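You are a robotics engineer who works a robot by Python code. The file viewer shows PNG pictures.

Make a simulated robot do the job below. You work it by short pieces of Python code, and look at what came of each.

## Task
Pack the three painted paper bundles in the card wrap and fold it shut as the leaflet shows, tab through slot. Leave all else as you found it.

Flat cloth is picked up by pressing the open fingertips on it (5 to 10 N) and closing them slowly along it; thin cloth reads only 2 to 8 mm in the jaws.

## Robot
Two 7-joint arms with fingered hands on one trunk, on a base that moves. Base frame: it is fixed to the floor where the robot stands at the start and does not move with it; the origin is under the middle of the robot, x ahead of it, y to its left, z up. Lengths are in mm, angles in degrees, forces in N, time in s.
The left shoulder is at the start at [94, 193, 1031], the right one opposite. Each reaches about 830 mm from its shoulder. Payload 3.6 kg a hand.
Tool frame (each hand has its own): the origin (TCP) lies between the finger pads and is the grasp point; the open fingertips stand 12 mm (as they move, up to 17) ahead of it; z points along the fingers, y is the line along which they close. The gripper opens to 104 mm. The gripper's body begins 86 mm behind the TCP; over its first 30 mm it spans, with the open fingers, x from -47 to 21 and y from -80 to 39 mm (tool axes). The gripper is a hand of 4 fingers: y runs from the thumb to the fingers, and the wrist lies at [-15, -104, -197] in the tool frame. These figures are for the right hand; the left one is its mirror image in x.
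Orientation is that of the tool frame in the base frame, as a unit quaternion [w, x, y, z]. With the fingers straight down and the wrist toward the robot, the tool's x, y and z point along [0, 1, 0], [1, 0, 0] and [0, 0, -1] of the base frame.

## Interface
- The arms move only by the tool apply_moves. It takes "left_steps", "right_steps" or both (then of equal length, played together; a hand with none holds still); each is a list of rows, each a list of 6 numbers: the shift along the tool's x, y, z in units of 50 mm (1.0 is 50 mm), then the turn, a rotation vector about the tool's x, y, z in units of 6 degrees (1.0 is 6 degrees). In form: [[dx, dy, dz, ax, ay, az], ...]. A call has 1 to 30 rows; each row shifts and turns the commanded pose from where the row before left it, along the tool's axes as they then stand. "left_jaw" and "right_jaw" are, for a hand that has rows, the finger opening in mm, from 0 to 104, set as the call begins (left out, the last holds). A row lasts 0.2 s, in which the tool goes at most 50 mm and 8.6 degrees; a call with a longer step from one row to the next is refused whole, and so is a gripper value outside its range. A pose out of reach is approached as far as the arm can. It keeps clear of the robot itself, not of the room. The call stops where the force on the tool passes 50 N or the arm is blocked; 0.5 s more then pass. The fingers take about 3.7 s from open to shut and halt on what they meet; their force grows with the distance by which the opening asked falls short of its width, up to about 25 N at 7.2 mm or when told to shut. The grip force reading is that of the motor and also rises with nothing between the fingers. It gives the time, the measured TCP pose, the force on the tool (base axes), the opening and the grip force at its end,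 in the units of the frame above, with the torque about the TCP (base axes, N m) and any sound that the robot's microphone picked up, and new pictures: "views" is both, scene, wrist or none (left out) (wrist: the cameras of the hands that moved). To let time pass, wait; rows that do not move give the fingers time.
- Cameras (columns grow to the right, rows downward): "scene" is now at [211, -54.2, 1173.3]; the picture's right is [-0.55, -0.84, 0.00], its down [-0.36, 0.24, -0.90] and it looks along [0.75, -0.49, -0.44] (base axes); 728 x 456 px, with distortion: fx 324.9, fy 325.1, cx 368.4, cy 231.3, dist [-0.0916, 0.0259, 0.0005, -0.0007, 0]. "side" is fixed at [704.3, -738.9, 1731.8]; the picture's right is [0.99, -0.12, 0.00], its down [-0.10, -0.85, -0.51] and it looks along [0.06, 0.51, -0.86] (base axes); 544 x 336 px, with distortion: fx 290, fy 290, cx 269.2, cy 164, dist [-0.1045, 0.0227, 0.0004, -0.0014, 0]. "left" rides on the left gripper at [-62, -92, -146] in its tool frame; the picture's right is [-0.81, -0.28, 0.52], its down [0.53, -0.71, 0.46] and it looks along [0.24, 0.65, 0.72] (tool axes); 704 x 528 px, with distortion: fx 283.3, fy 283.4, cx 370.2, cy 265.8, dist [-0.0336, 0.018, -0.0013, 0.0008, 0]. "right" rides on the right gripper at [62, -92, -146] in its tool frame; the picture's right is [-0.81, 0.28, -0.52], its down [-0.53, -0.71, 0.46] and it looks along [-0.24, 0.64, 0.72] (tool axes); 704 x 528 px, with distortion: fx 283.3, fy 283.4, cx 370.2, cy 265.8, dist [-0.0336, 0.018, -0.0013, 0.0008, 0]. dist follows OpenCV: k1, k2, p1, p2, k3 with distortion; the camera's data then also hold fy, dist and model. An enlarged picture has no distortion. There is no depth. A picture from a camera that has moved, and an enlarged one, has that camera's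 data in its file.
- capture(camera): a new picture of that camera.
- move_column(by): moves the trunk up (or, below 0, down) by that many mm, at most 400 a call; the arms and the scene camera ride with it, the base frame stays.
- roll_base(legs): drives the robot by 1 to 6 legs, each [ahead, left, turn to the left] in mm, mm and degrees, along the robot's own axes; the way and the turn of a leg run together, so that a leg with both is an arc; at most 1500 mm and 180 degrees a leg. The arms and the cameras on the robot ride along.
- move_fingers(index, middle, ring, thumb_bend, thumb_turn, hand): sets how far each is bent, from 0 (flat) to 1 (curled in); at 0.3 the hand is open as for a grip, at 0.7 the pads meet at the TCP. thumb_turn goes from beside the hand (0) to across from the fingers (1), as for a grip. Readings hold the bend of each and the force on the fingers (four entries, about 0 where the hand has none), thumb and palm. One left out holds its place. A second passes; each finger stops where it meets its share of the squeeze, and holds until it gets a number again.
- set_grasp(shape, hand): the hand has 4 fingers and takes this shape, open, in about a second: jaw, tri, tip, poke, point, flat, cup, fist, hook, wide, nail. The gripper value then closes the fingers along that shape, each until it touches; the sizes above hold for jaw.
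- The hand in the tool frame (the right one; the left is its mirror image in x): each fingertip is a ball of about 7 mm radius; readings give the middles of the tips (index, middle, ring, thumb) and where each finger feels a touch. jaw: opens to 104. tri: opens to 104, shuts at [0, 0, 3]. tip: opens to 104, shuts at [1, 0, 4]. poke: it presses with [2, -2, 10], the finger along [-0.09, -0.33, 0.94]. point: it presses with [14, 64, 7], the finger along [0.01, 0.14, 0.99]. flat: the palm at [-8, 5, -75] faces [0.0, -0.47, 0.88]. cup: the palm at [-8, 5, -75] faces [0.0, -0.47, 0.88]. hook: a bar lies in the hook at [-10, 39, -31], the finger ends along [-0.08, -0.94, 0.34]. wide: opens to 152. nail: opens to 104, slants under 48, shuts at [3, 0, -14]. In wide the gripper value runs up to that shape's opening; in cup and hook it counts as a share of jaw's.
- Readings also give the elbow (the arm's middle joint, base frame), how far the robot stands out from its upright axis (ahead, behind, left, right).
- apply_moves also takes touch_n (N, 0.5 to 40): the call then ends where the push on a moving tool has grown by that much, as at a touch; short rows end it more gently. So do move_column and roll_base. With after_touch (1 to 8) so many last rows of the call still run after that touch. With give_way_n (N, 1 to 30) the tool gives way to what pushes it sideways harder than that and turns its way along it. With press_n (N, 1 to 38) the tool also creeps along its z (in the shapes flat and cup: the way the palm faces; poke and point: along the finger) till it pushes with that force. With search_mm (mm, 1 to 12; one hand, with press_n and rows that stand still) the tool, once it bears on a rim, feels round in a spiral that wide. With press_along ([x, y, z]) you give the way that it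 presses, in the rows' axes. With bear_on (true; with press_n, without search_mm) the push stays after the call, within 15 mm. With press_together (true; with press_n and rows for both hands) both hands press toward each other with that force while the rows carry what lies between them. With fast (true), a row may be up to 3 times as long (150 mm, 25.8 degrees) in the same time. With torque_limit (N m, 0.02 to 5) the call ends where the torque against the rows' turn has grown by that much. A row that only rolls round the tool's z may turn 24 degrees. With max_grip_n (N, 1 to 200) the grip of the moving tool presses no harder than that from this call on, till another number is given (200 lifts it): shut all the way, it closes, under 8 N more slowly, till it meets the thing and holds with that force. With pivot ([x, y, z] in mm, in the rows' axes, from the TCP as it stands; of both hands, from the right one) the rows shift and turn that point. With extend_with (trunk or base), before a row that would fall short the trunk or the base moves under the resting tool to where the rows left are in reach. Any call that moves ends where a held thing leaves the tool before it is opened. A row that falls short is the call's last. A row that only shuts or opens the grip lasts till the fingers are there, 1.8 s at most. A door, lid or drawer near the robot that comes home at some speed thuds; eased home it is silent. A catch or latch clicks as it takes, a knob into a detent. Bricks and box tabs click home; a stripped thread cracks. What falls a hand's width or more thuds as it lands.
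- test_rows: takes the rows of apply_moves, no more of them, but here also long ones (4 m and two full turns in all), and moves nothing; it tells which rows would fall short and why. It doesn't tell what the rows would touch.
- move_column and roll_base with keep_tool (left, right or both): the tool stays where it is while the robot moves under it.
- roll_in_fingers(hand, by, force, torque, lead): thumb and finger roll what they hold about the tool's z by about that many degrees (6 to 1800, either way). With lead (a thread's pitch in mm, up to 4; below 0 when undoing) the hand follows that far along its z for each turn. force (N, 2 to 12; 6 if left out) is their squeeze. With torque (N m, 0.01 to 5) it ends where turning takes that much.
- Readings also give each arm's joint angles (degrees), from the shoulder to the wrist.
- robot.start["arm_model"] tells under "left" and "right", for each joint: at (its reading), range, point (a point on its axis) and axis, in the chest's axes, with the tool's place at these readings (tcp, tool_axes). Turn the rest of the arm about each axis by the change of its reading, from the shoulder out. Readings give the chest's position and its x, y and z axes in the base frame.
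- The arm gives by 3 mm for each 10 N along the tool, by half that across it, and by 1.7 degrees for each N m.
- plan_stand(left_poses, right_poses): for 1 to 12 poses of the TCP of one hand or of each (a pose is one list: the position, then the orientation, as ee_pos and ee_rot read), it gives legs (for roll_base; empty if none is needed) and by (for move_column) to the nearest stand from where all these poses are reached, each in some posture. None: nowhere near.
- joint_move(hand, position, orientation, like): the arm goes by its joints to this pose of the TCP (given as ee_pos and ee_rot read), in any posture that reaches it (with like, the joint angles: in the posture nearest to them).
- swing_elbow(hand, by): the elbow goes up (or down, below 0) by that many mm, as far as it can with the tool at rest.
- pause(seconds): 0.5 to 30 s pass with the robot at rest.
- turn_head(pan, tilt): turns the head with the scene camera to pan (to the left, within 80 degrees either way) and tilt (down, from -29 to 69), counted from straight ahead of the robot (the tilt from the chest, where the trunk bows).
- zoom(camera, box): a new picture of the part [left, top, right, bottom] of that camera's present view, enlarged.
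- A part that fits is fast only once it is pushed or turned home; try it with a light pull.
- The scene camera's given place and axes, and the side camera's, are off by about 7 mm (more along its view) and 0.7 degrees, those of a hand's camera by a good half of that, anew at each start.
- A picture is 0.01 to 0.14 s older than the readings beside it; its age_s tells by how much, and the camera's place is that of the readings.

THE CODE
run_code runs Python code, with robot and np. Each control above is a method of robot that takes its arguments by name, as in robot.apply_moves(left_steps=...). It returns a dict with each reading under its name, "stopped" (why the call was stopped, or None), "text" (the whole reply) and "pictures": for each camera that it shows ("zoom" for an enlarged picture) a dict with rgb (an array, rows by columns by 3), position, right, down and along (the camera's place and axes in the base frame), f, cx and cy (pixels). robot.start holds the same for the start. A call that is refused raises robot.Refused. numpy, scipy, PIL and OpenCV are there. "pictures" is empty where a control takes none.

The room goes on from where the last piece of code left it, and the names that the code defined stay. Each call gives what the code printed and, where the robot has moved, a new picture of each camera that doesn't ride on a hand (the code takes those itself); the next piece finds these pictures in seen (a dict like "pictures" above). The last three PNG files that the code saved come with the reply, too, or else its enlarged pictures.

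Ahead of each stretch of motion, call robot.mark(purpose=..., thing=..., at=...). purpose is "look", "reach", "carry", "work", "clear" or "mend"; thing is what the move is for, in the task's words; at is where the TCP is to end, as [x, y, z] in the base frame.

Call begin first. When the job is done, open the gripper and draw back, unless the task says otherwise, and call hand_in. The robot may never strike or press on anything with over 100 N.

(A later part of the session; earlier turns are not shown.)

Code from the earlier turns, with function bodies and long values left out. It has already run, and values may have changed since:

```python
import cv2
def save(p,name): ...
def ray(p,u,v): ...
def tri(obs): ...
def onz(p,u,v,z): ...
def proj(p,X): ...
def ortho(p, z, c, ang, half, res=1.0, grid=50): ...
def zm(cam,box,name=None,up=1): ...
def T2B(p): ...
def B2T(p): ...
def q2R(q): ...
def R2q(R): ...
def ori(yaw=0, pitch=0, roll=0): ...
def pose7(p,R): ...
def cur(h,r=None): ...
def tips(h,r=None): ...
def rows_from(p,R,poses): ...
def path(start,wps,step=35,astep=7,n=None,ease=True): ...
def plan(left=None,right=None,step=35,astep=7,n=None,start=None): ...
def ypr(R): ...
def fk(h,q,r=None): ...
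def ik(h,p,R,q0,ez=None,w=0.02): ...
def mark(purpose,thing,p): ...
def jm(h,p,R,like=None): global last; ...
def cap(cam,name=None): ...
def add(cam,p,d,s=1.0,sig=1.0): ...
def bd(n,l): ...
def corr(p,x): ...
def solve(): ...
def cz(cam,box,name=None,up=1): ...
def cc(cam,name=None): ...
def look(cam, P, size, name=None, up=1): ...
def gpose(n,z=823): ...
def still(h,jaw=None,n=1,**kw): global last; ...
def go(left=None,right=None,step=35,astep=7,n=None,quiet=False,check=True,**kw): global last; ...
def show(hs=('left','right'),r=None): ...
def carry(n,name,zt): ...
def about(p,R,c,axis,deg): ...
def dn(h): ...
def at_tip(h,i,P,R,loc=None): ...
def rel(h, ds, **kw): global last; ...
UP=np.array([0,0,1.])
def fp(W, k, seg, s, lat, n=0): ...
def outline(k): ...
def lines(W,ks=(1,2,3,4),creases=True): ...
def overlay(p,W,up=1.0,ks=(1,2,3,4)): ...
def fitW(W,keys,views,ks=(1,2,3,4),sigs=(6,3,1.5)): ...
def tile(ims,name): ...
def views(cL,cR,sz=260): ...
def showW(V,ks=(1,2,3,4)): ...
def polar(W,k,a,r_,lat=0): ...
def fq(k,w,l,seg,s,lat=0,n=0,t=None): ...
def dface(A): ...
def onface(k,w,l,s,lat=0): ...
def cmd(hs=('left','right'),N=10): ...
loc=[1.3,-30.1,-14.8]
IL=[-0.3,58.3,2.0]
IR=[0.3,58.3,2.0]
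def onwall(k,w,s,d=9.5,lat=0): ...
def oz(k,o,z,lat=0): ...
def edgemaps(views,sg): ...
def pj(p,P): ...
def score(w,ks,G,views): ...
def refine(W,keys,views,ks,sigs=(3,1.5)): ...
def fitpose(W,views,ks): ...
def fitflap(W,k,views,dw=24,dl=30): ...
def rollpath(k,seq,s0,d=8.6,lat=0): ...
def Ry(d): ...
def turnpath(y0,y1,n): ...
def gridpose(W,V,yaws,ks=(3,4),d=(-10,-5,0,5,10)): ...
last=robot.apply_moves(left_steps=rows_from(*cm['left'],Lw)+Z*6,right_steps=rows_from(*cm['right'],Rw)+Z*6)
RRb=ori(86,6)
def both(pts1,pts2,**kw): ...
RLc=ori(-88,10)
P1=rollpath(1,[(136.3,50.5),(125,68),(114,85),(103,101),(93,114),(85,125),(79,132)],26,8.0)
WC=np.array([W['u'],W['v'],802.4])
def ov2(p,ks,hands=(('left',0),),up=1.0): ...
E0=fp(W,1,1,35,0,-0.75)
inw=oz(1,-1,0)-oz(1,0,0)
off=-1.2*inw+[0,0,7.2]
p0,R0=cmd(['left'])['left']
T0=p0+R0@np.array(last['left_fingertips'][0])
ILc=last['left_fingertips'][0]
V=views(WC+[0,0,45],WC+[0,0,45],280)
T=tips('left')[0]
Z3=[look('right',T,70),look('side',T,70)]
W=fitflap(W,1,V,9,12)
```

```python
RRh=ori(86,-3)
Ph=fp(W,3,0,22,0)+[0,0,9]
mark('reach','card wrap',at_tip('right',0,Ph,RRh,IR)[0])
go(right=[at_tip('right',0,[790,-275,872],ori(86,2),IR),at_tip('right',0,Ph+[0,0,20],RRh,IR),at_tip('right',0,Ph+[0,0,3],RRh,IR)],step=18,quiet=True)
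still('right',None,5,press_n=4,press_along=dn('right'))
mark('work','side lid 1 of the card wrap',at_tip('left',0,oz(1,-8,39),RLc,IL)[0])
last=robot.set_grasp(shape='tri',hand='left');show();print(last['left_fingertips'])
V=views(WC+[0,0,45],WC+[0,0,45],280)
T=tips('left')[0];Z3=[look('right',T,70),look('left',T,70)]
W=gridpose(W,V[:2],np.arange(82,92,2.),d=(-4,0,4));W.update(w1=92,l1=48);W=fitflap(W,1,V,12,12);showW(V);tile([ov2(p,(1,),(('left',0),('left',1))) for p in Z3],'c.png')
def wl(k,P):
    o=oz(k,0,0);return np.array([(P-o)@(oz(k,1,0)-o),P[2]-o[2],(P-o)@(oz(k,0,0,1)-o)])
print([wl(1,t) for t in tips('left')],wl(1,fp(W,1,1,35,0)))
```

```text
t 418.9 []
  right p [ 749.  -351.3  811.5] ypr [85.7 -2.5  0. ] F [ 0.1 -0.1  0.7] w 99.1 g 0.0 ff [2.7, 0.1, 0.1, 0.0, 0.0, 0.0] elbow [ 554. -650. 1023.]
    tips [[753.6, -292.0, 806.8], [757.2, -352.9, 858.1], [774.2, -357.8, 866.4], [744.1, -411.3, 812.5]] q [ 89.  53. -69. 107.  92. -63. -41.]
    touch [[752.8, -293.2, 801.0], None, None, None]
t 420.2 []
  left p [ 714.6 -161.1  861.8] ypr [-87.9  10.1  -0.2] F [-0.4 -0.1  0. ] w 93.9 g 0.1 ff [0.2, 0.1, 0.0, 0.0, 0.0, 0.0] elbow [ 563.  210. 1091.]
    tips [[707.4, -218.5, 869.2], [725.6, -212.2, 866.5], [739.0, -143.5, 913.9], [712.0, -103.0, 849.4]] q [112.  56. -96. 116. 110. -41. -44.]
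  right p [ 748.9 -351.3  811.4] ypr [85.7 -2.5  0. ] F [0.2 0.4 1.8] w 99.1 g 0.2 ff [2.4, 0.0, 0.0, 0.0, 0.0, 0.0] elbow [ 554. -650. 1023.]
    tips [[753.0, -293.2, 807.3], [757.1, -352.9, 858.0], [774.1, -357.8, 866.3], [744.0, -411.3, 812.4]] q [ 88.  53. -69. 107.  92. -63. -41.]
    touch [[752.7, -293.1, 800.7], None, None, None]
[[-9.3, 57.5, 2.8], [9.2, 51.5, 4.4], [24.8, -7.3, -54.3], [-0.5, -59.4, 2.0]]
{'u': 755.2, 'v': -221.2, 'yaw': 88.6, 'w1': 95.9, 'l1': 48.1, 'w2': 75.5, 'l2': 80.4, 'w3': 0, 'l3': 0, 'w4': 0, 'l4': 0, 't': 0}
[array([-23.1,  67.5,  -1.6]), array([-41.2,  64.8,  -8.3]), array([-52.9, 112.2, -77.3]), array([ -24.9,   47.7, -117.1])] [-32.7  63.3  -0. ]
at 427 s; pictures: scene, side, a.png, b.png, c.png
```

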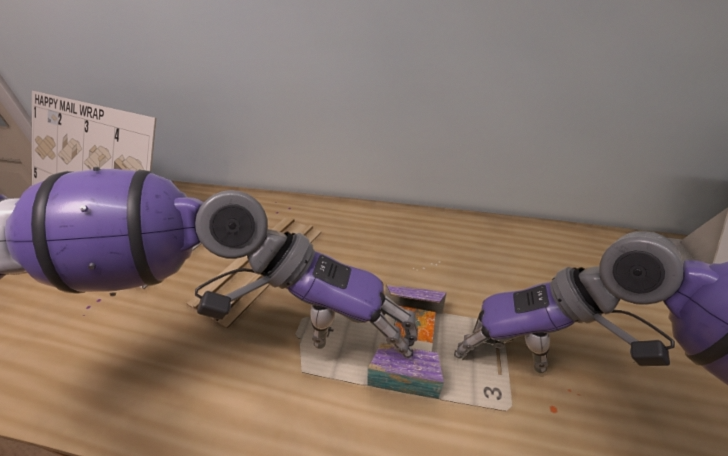

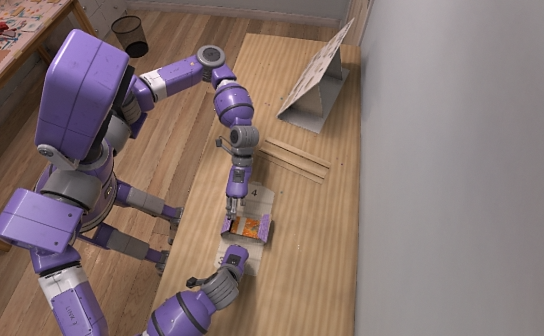

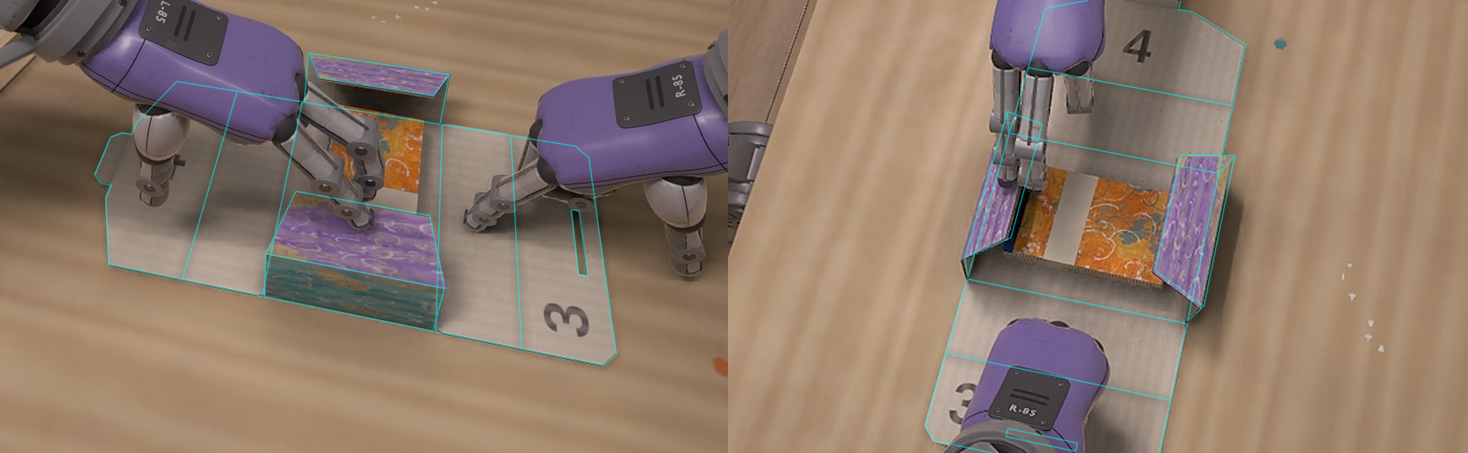

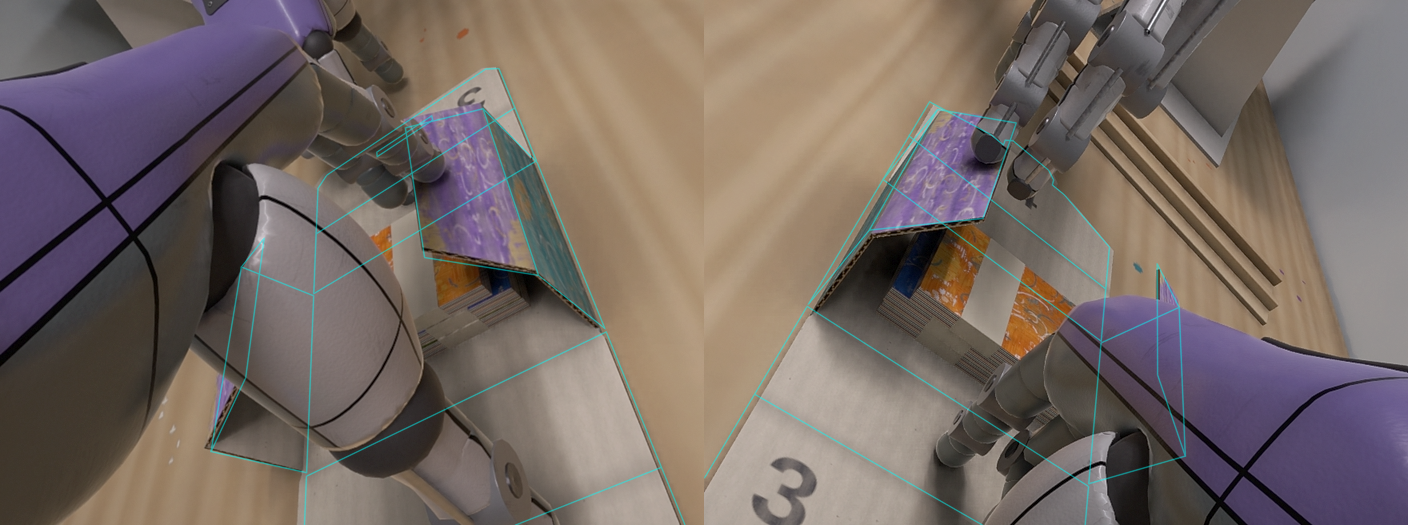

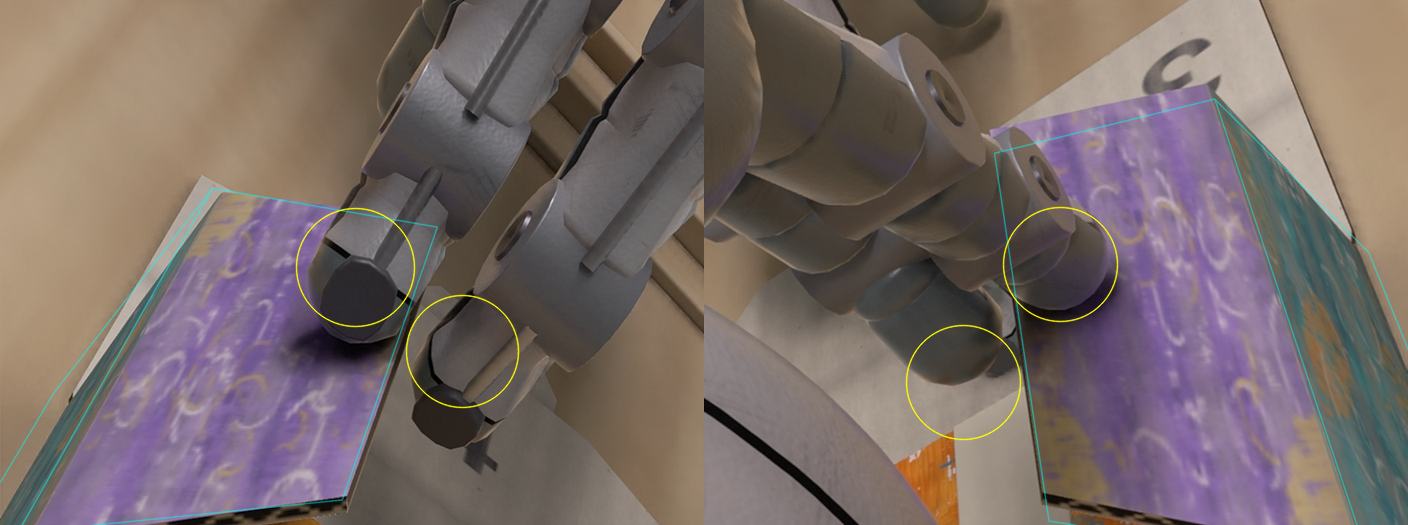

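```python
ILt=[-9.3,57.5,2.8]
go(left=[at_tip('left',0,fq(1,w,l,1,s,0,-7.6),Ry(ro)@RLc,ILt) for w,l,s,ro in [(96,52,28.3,0),(96,61,27.8,0),(96,71,27.3,0),(95,83,26.8,7),(93,96,26.2,14)]],step=5,astep=4,touch_n=5)
V=views(WC+[0,0,45],WC+[0,0,45],280)
T=tips('left')[0];Z3=[look('right',T,90),look('left',T,90)]
W=gridpose(W,V[:2],np.arange(84,94,2.),d=(-4,0,4));W.update(w1=93,l1=95);W=fitflap(W,1,V,15,15);showW(V);tile([ov2(p,(1,),(('left',0),('left',1))) for p in Z3],'c.png')
print([wl(1,t) for t in tips('left')],wl(1,fp(W,1,1,35,0)))
```

```text
t 435.0 []
  left p [ 718.5 -159.8  839. ] ypr [-85.3   9.5 -14.4] F [ 1.4 -1.3  1.8] w 101.0 g 0.0 ff [1.6, 0.0, 0.0, 0.0, 0.0, 0.0] elbow [ 580.  186. 1072.]
    tips [[713.8, -215.4, 847.3], [730.4, -218.4, 843.2], [754.7, -141.9, 883.6], [712.8, -101.8, 827.4]] q [107.  50. -93. 103. 123. -50. -48.]
    touch [[712.9, -215.9, 840.8], None, None, None]
{'u': 755.0, 'v': -222.1, 'yaw': 88.7, 'w1': 100.0, 'l1': 96.9, 'w2': 75.5, 'l2': 80.4, 'w3': 0, 'l3': 0, 'w4': 0, 'l4': 0, 't': 0}
[array([-29.7,  45.6,  -5.7]), array([-46.3,  41.5,  -3.1]), array([-68.9,  81.9, -80.2]), array([ -26. ,   25.7, -119.3])] [-41.   32.2   0. ]
at 442 s; pictures: scene, side, a.png, b.png, c.png
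```

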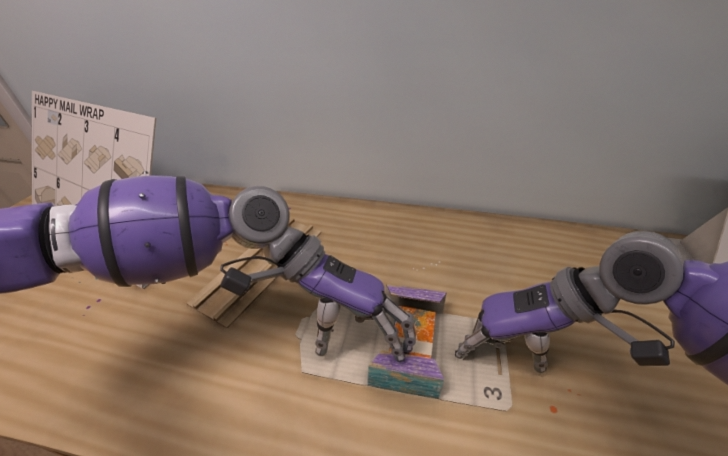

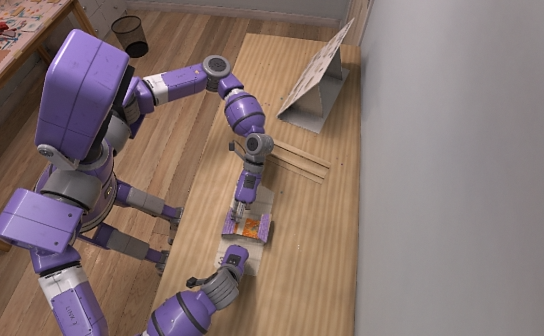

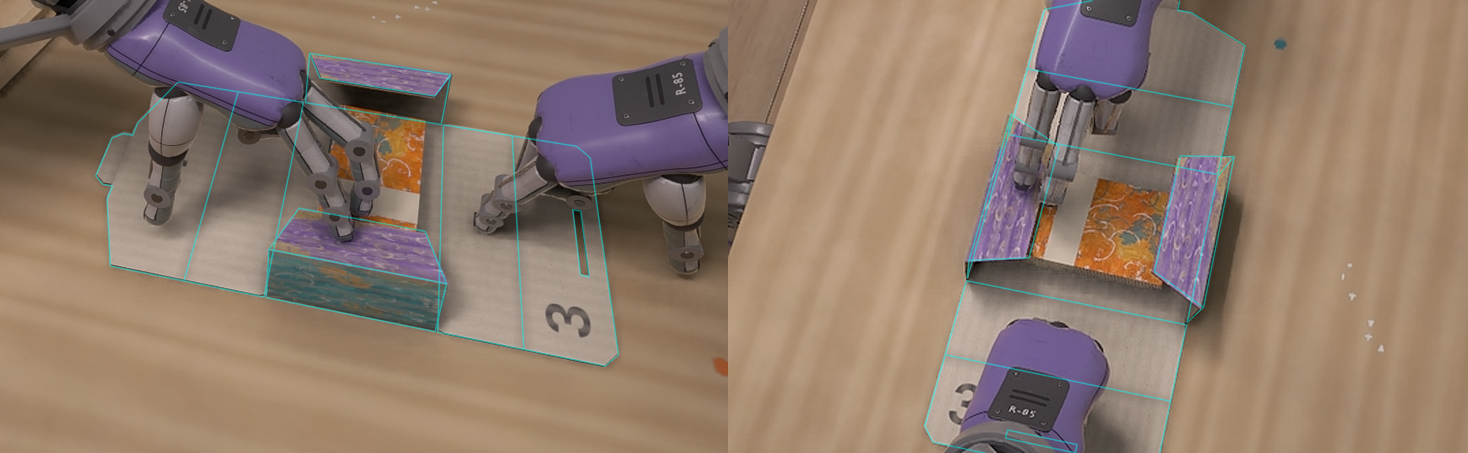

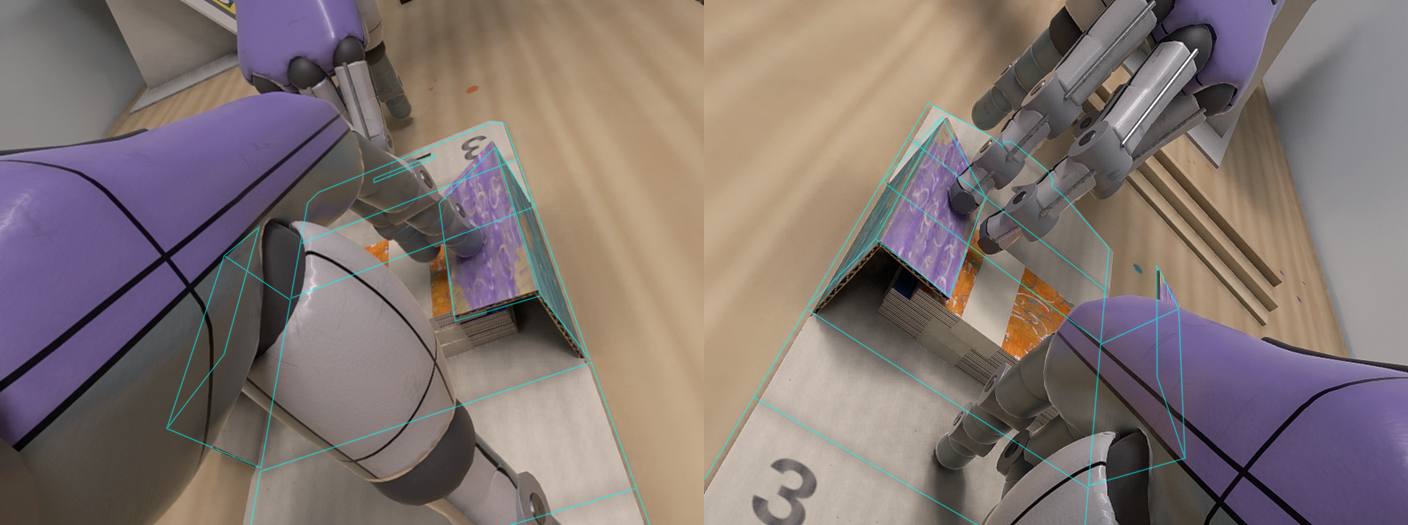

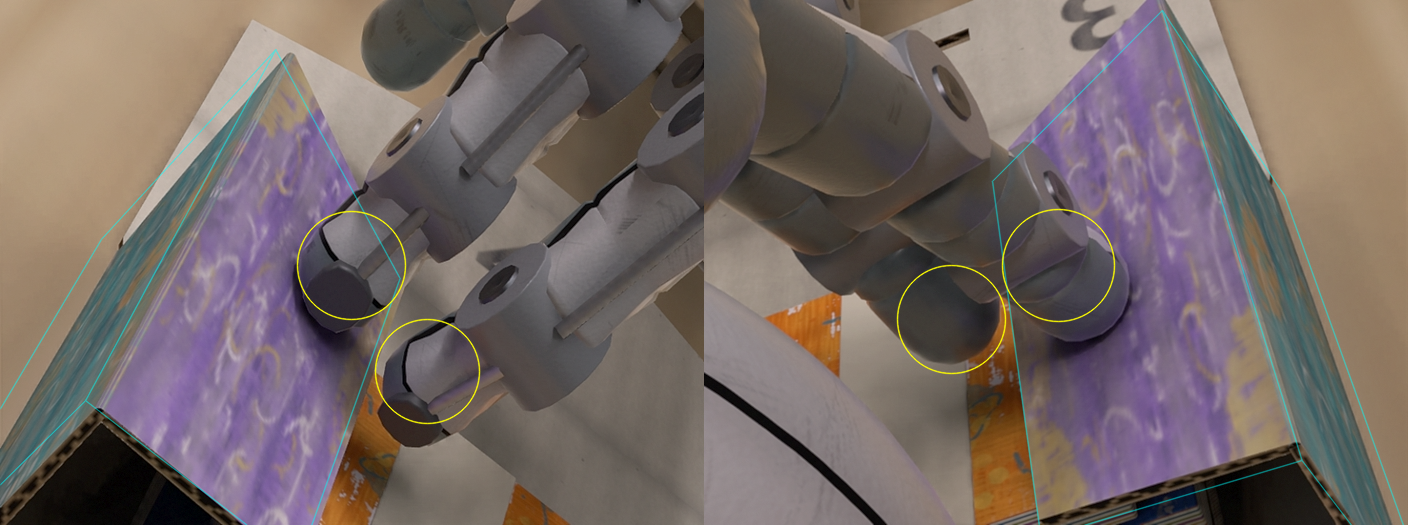

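```python
p0,R0=cmd(['left'])['left'];T0=p0+R0@np.array(ILt)
P1=rollpath(1,[(100,97),(93,112),(85,124),(78,134)],21,7.8)
go(left=[at_tip('left',0,T0+x-P1[0],Ry(ro)@RLc,ILt) for x,ro in zip(P1[1:],(13,11,9))],step=5,touch_n=6)
Va=views(WC+[0,0,35],WC+[0,0,35],260)
last=robot.pause(seconds=4)
W=gridpose(W,Va[:2],np.arange(84,94,2.),d=(-8,-4,0,4));W.update(w1=80,l1=130);W=fitflap(W,1,Va,15,15);showW(Va)
```

```text
t 452.5 []
  left p [ 699.8 -158.9  834.2] ypr [-86.3  10.1  -9.3] F [0.3 0.3 2.3] w 102.3 g 0.0 ff [1.9, 0.0, 0.1, 0.0, 0.0, 0.0] elbow [ 568.  203. 1076.]
    tips [[694.9, -218.5, 844.1], [710.5, -217.0, 838.4], [731.9, -140.9, 881.7], [695.2, -100.9, 821.9]] q [108.  54. -96. 111. 118. -44. -47.]
    touch [[692.7, -218.2, 837.9], None, None, None]
{'u': 755.0, 'v': -222.5, 'yaw': 88.7, 'w1': 74.5, 'l1': 126.8, 'w2': 75.5, 'l2': 80.4, 'w3': 0, 'l3': 0, 'w4': 0, 'l4': 0, 't': 0}
at 461 s; pictures: scene, side, a.png, b.png
```

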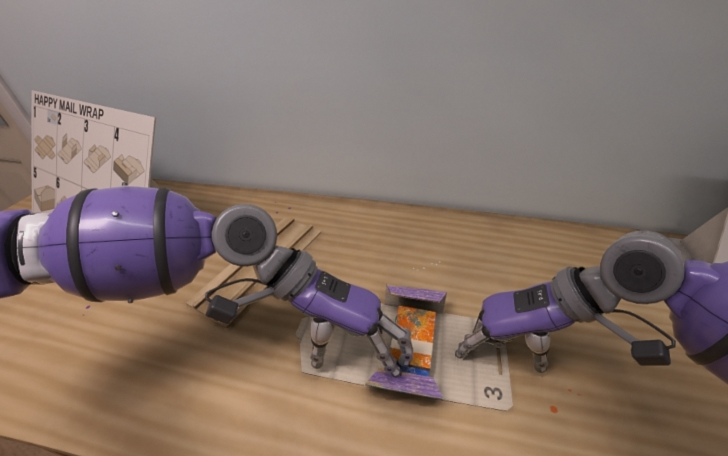

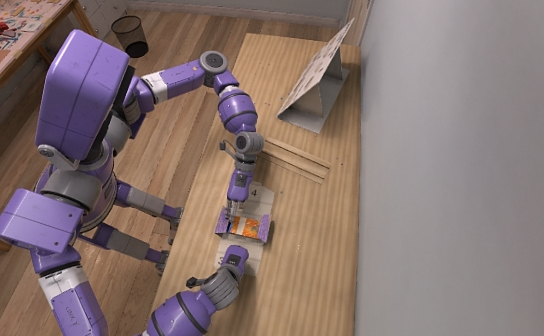

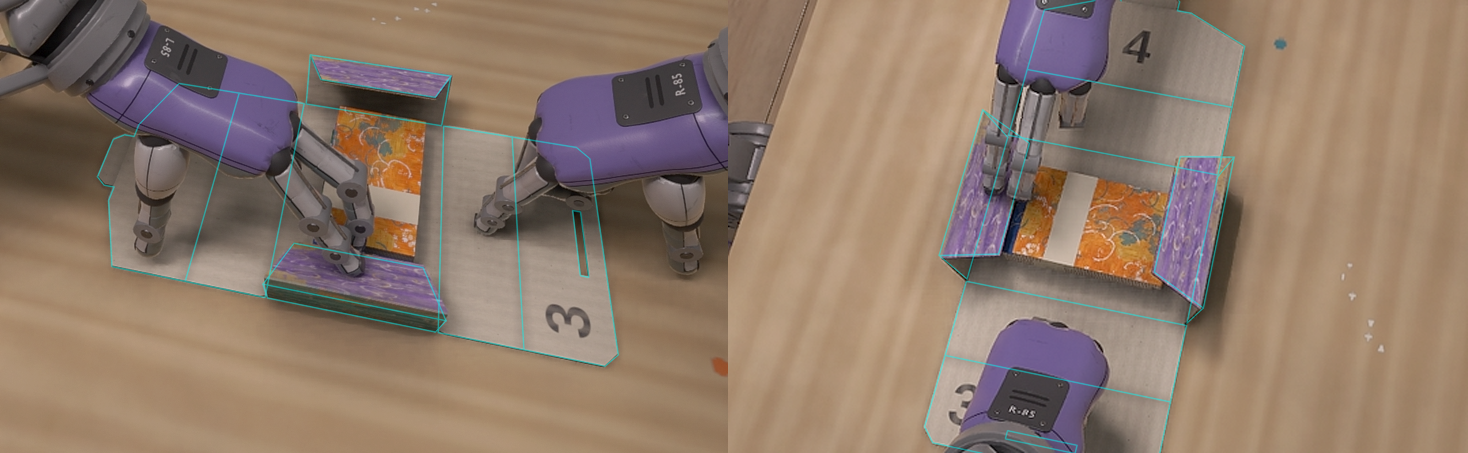

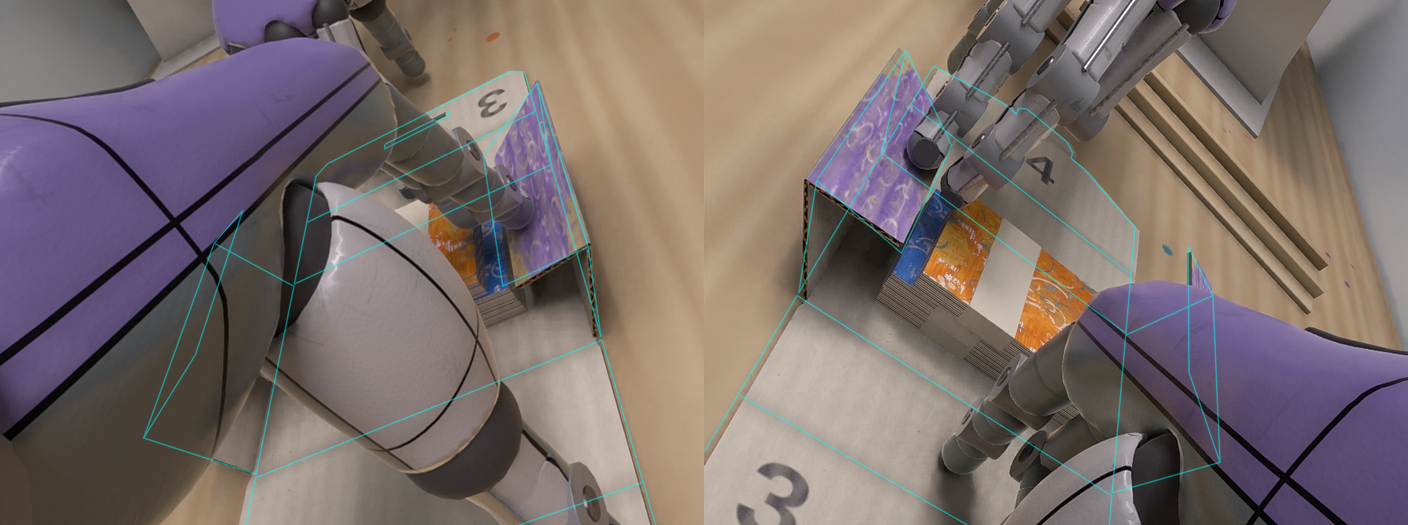

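```python
RLh=ori(-90,-3);RR=ori(84,4);LAT=-31
Ph=fp(W,4,0,36,40)+[0,0,9]
mark('clear','side lid 1 of the card wrap',at_tip('left',0,oz(1,-16,76),RLc,ILt)[0])
pr,Rr=cur('right')
go(left=[at_tip('left',0,oz(1,-22,45),Ry(8)@RLc,ILt),at_tip('left',0,oz(1,-22,56),Ry(4)@RLc,ILt),at_tip('left',0,oz(1,-18,76,-8),RLc,ILt)],right=[(pr+[0,0,18],Rr),at_tip('right',3,oz(3,110,34,LAT),RR,loc)],right_jaw=44,n=7,quiet=True)
mark('reach','flap 3 of the card wrap',at_tip('right',3,oz(3,109,7.5,LAT),RR,loc)[0])
go(left=[at_tip('left',0,Ph+[0,-5,55],ori(-90,2),ILt),at_tip('left',0,Ph+[0,0,1],RLh,ILt)],right=[at_tip('right',3,oz(3,110,30,LAT),RR,loc),at_tip('right',3,oz(3,109,12,LAT),RR,loc)],n=8)
print(last['right_fingertips'])
V=views(WC+[0,0,25],WC+[0,-60,25],280)
W=gridpose(W,V[:2],np.arange(84,94,2.),d=(-4,0,4));W.update(w1=80,l1=76);W=fitflap(W,1,V,12,12);W=fitflap(W,2,V,6,6);showW(V)
```

```text
t 469.9 []
  left p [725.4 -79.5 817.2] ypr [-90.   -3.1  -0.1] F [-0.3 -0.1  0.5] w 103.6 g 0.1 ff [0.0, 0.1, 0.0, 0.0, 0.1, 0.0] elbow [ 553.  220. 1097.]
    tips [[715.9, -138.9, 810.4], [733.4, -137.6, 809.1], [750.3, -75.1, 871.8], [724.9, -20.0, 818.4]] q [ 113.   59. -100.  111.  106.  -51.  -49.]
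  right p [ 724.9 -350.4  800.7] ypr [84.   4.1 -0.1] F [ 0.2 -0.4  0.2] w 43.9 g 0.1 ff [0.1, 0.0, 0.0, 0.0, 0.1, 0.1] elbow [ 518. -668. 1016.]
    tips [[726.7, -322.5, 816.5], [732.4, -357.6, 846.9], [749.1, -363.9, 854.8], [720.8, -380.9, 813.4]] q [ 82.  58. -66. 112.  95. -55. -44.]
[[1.1, 29.0, -13.8], [-8.3, -3.0, -46.5], [-25.6, -7.0, -54.7], [0.9, -29.8, -14.9]]
{'u': 754.9, 'v': -222.8, 'yaw': 88.7, 'w1': 81.7, 'l1': 69.8, 'w2': 77.9, 'l2': 75.6, 'w3': 0, 'l3': 0, 'w4': 0, 'l4': 0, 't': 0}
at 470 s; pictures: scene, side, a.png, b.png
```

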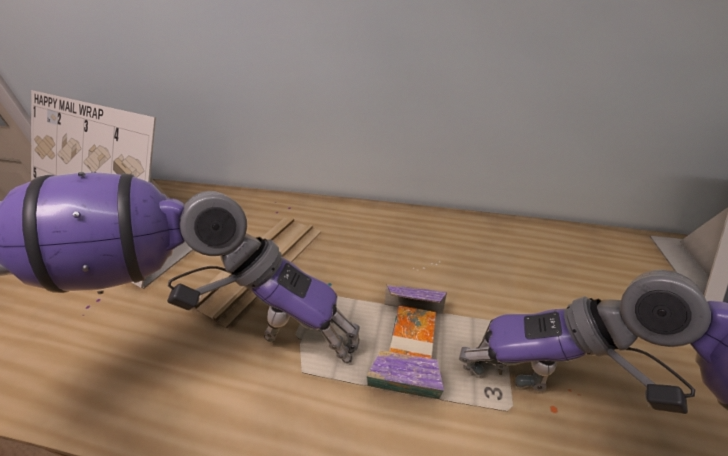

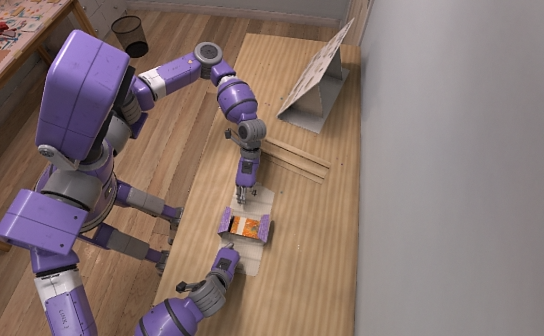

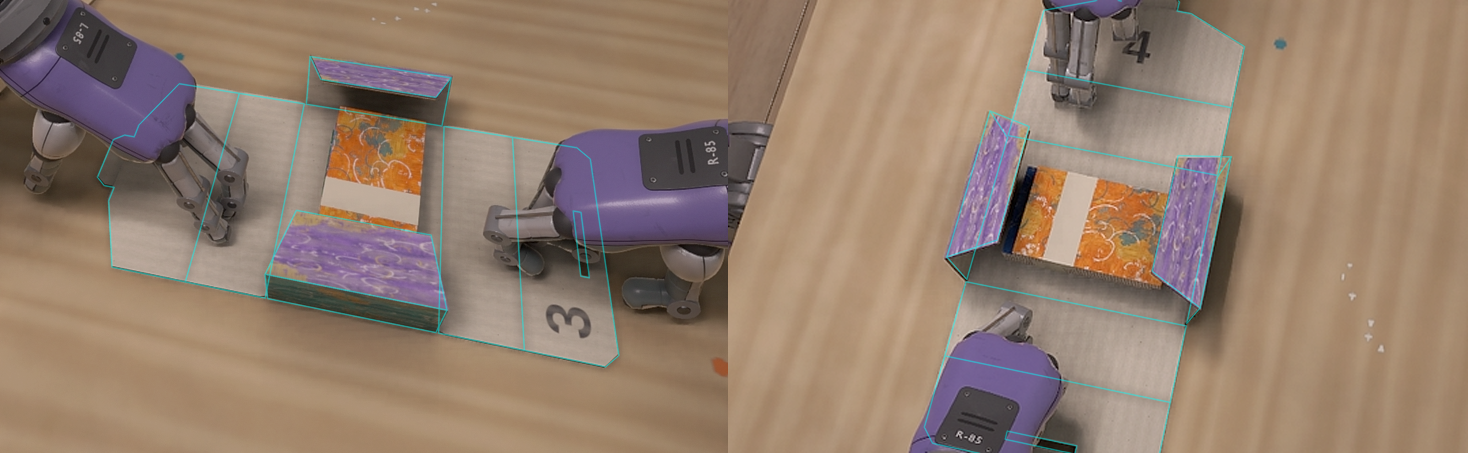

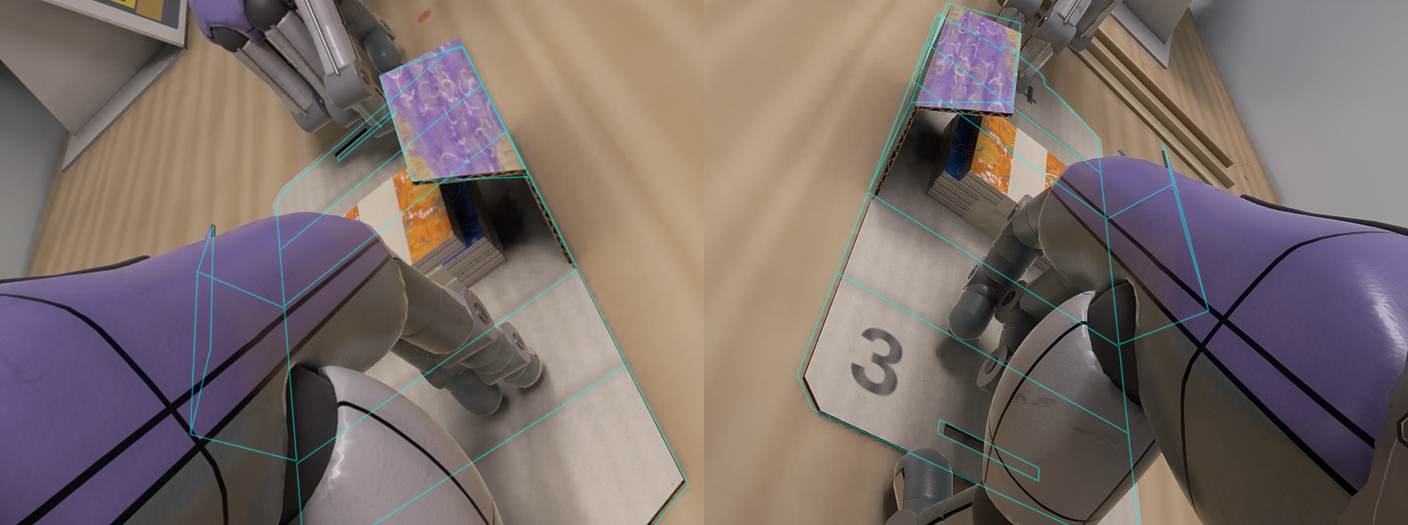

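```python
mark('work','card wrap',cur('left')[0])
still('left',None,8,press_n=12,press_along=dn('left'))
loc=[0.9,-29.8,-14.9]
mark('work','flap 3 of the card wrap',at_tip('right',3,polar(W,3,44,98,LAT)+[0,-5,7],RR,loc)[0])
inw3=oz(3,-1,0)-oz(3,0,0)
rel('right',[inw3*1+[0,0,-3.5],inw3*1+[0,0,-1.5]]+[inw3*1.25]*4,press_n=1.5,press_along=dn('right'))
R0=cur('right')[1]
def arcrows(k,angs,r_,R0):
    P=np.array([polar(W,k,a,r_) for a in angs]);return [[float(x) for x in R0.T@d/50]+[0,0,0] for d in np.diff(P,axis=0)]
d=inw3*np.cos(np.radians(20))-UP*np.sin(np.radians(20))
last=robot.apply_moves(right_steps=arcrows(3,[0,0.8,2,3.6,6,9,13,18,23,28,33,38,42,45],98,R0),press_n=2.3,press_along=[float(x) for x in R0.T@d]);show(['right'])
if last['right_finger forces'][4]>0.8:
    last=robot.apply_moves(right_steps=arcrows(3,[45,42,37,32,27,23],98,R0));show(['right'])
V=views(WC+[0,-60,25],WC+[0,-80,25],280)
look('scene',tips('right')[3],70,'c.png')
W=gridpose(W,V[:2],np.arange(84,94,2.),ks=(1,2,4),d=(-4,0,4));W.update(w3=18,l3=6);W=fitflap(W,3,V,18,15);showW(V)
```

```text
t 471.9 []
  left p [724.6 -78.9 814.7] ypr [-90.3  -1.6   0.5] F [-2.1  2.5 10.6] w 103.0 g 0.2 ff [0.0, 12.7, 0.1, 0.0, 0.1, 0.0] elbow [ 547.  221. 1091.]
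    tips [[714.7, -138.4, 809.4], [732.3, -137.1, 808.4], [749.0, -73.2, 869.4], [724.5, -19.4, 814.3]] q [112.  60. -99. 111. 107. -50. -51.]
    touch [None, [733.9, -139.7, 801.6], None, None]
t 473.6 []
  right p [ 724.4 -344.1  795.9] ypr [83.9  3.8 -0.1] F [ 1.2 -4.1  2.1] w 44.0 g 0.0 ff [0.0, 0.0, 0.0, 0.0, 4.7, 0.0] elbow [ 522. -664. 1012.]
    tips [[726.3, -316.1, 811.6], [731.9, -351.0, 842.1], [748.7, -357.3, 850.1], [720.2, -374.5, 808.8]] q [ 81.  57. -67. 111.  93. -54. -43.]
    touch [None, None, None, [720.3, -371.1, 800.8]]
t 476.7 []
  right p [ 724.6 -314.4  864.3] ypr [84.   4.   0.1] F [-0.5 -0.9 -0.2] w 44.1 g 0.0 ff [0.0, 0.1, 0.1, 0.0, 0.0, 0.1] elbow [ 548. -660. 1026.]
    tips [[726.5, -286.5, 880.1], [732.3, -321.4, 910.5], [749.0, -327.8, 918.3], [720.5, -344.9, 877.1]] q [ 88.  55. -63. 116.  93. -61. -32.]
{'u': 755.0, 'v': -223.6, 'yaw': 88.6, 'w1': 81.7, 'l1': 69.8, 'w2': 77.9, 'l2': 75.6, 'w3': 6.8, 'l3': -1.5, 'w4': 0, 'l4': 0, 't': 0}
at 477 s; pictures: scene, side, c.png, a.png, b.png
```

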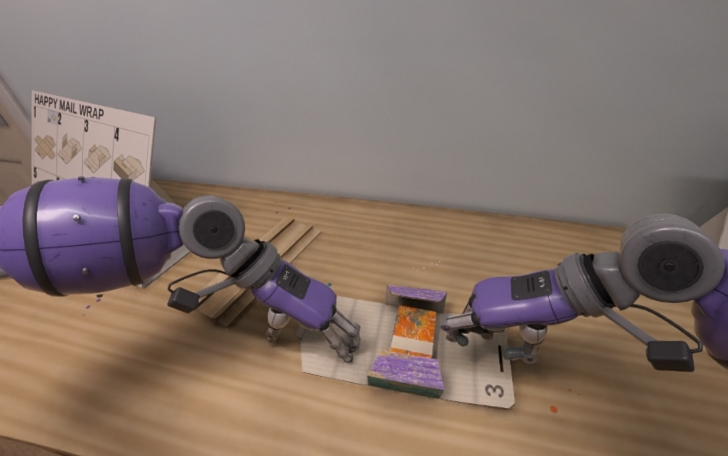

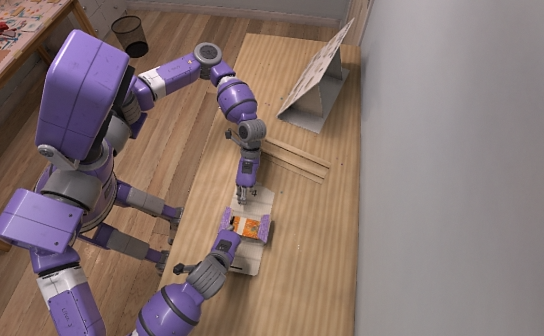

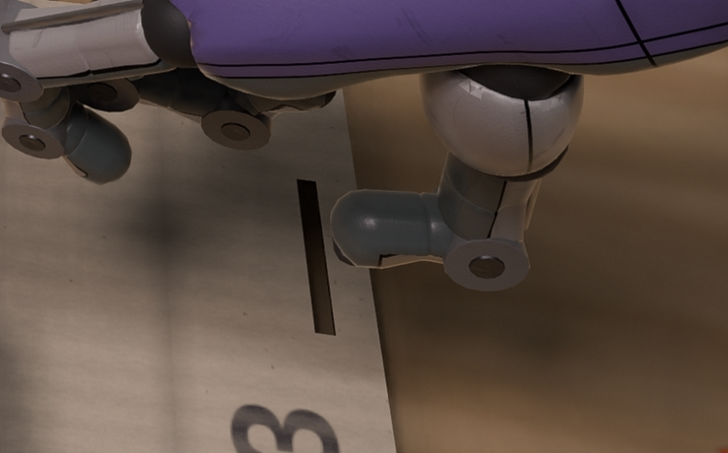

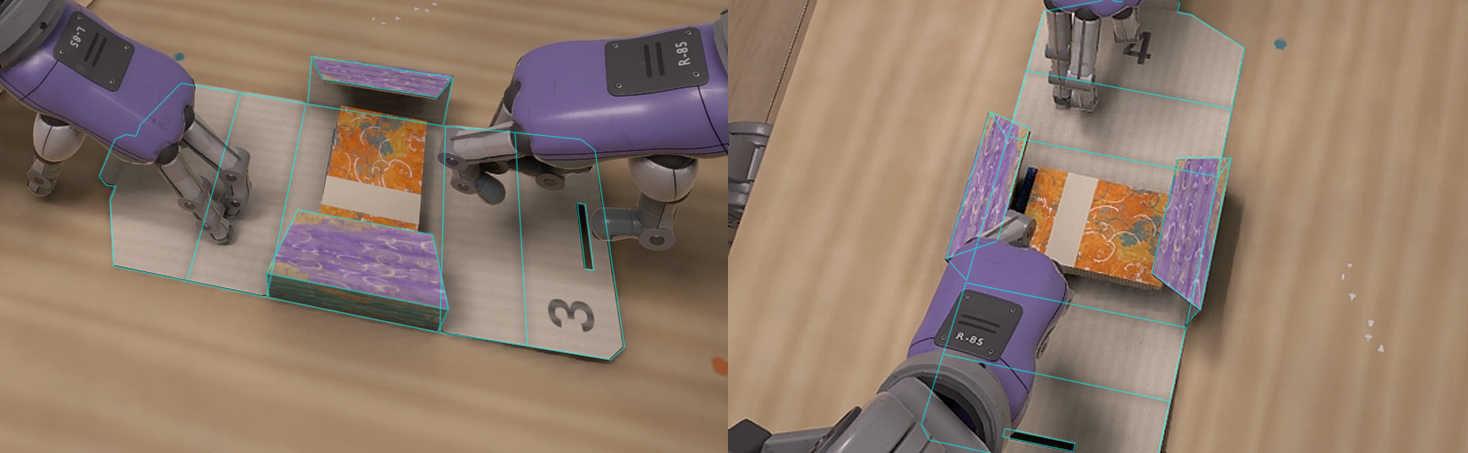

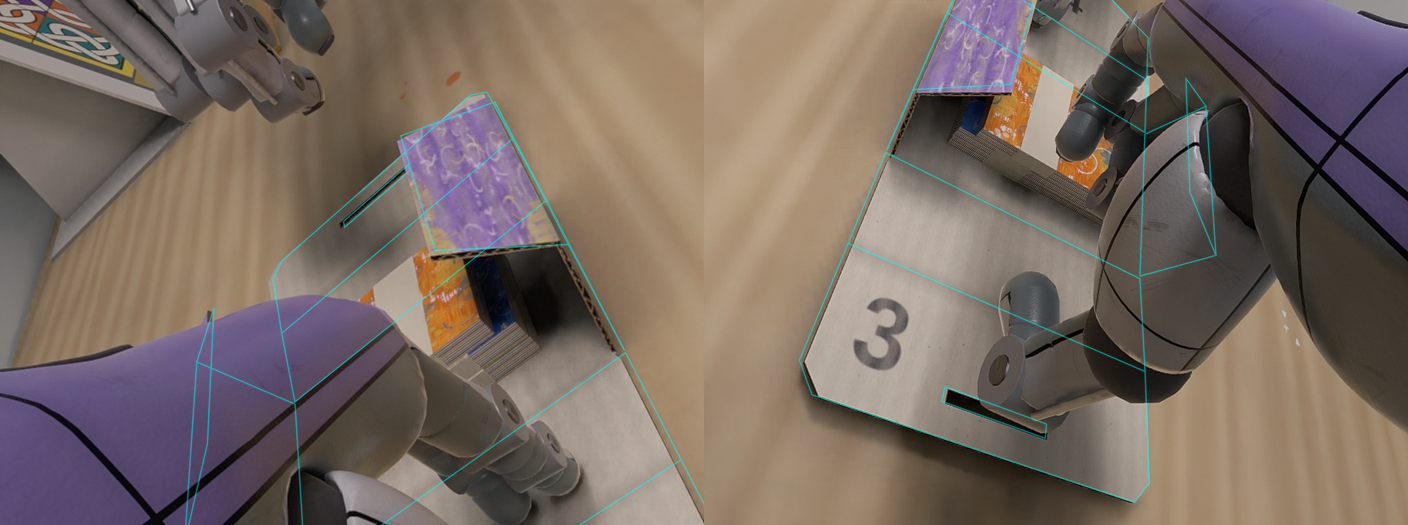

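```python
LAT=-29
def dthumb(A,pitch): return max(7.3,9.2*np.cos(np.radians((A-90)-(20-pitch)-52)))+0.75
def R3(p): return ori(82,p)
E0=fp(W,3,1,51,LAT);off=-6.6*inw3+[0,0,1.5]
mark('reach','flap 3 of the card wrap',at_tip('right',3,E0+off,R3(8),loc)[0])
go(right=[at_tip('right',3,E0+off-3*inw3+[0,0,38],R3(8),loc),at_tip('right',3,E0+off-8*inw3+[0,0,12],R3(8),loc),at_tip('right',3,E0+off-6*inw3,R3(8),loc)],step=16,quiet=True)
p0,R0=cmd(['right'])['right']
wp=[at_tip('right',3,E0+off-2*inw3,R3(8),loc),at_tip('right',3,E0+off+1.5*inw3,R3(8),loc)]
wp+=[at_tip('right',3,fq(3,w,l,1,51,LAT)+off+e*inw3+[0,0,(8-pt)*0.12],R3(pt),loc) for w,l,e,pt in [(7.5,7,2.2,8),(10,15,2.4,8),(15,24,2.2,8),(21,33,1.6,6),(28,42,1,2),(34,52,0.3,-3)]]
seq=[(39,64,50,-8),(42,76,48.5,-12),(42,88,47,-14),(38,102,46,-14),(33,115,45,-11),(28,127,44,-7),(24,138,43,-2)]
wp+=[at_tip('right',3,fq(3,w,l,1,s,LAT,-dthumb(w+l,pt)),R3(pt),loc) for w,l,s,pt in seq]
rows=rows_from(p0,R0,wp);print(robot.test_rows(right_steps=rows)['text'])
mark('work','flap 3 of the card wrap',wp[-1][0])
last=robot.apply_moves(right_steps=rows[:-3]);show(['right'])
rest3=rows[-3:]
V=views(WC+[0,-60,35],WC+[-10,-70,45],260)
W=gridpose(W,V[:2],np.arange(84,94,2.),ks=(1,2,4),d=(-4,0,4));W.update(w3=42,l3=88);W=fitflap(W,3,V,18,21);showW(V)
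```

```text
every row is in reach
right fingertips at the last pose, as now bent (base frame): [[639.0, -420.0, 840.0], [636.0, -452.0, 874.0], [649.0, -462.0, 882.0], [615.0, -474.0, 843.0]]
t 481.6 []
  right p [ 730.3 -253.9  845. ] ypr [ 82.1 -14.1  -0. ] F [-0.  -1.4 -0.1] w 44.1 g 0.1 ff [0.0, 0.0, 0.0, 0.0, 1.2, 0.0] elbow [ 623. -574. 1026.]
    tips [[733.5, -222.6, 851.3], [739.7, -246.8, 890.8], [756.5, -251.0, 899.8], [726.2, -278.4, 866.5]] q [ 98.  35. -74. 111.  77. -77. -10.]
    touch [None, None, None, [730.4, -275.4, 858.4]]
{'u': 755.2, 'v': -223.4, 'yaw': 88.7, 'w1': 81.7, 'l1': 69.8, 'w2': 77.9, 'l2': 75.6, 'w3': 33.8, 'l3': 105.4, 'w4': 0, 'l4': 0, 't': 0}
at 482 s; pictures: scene, side, a.png, b.png
```

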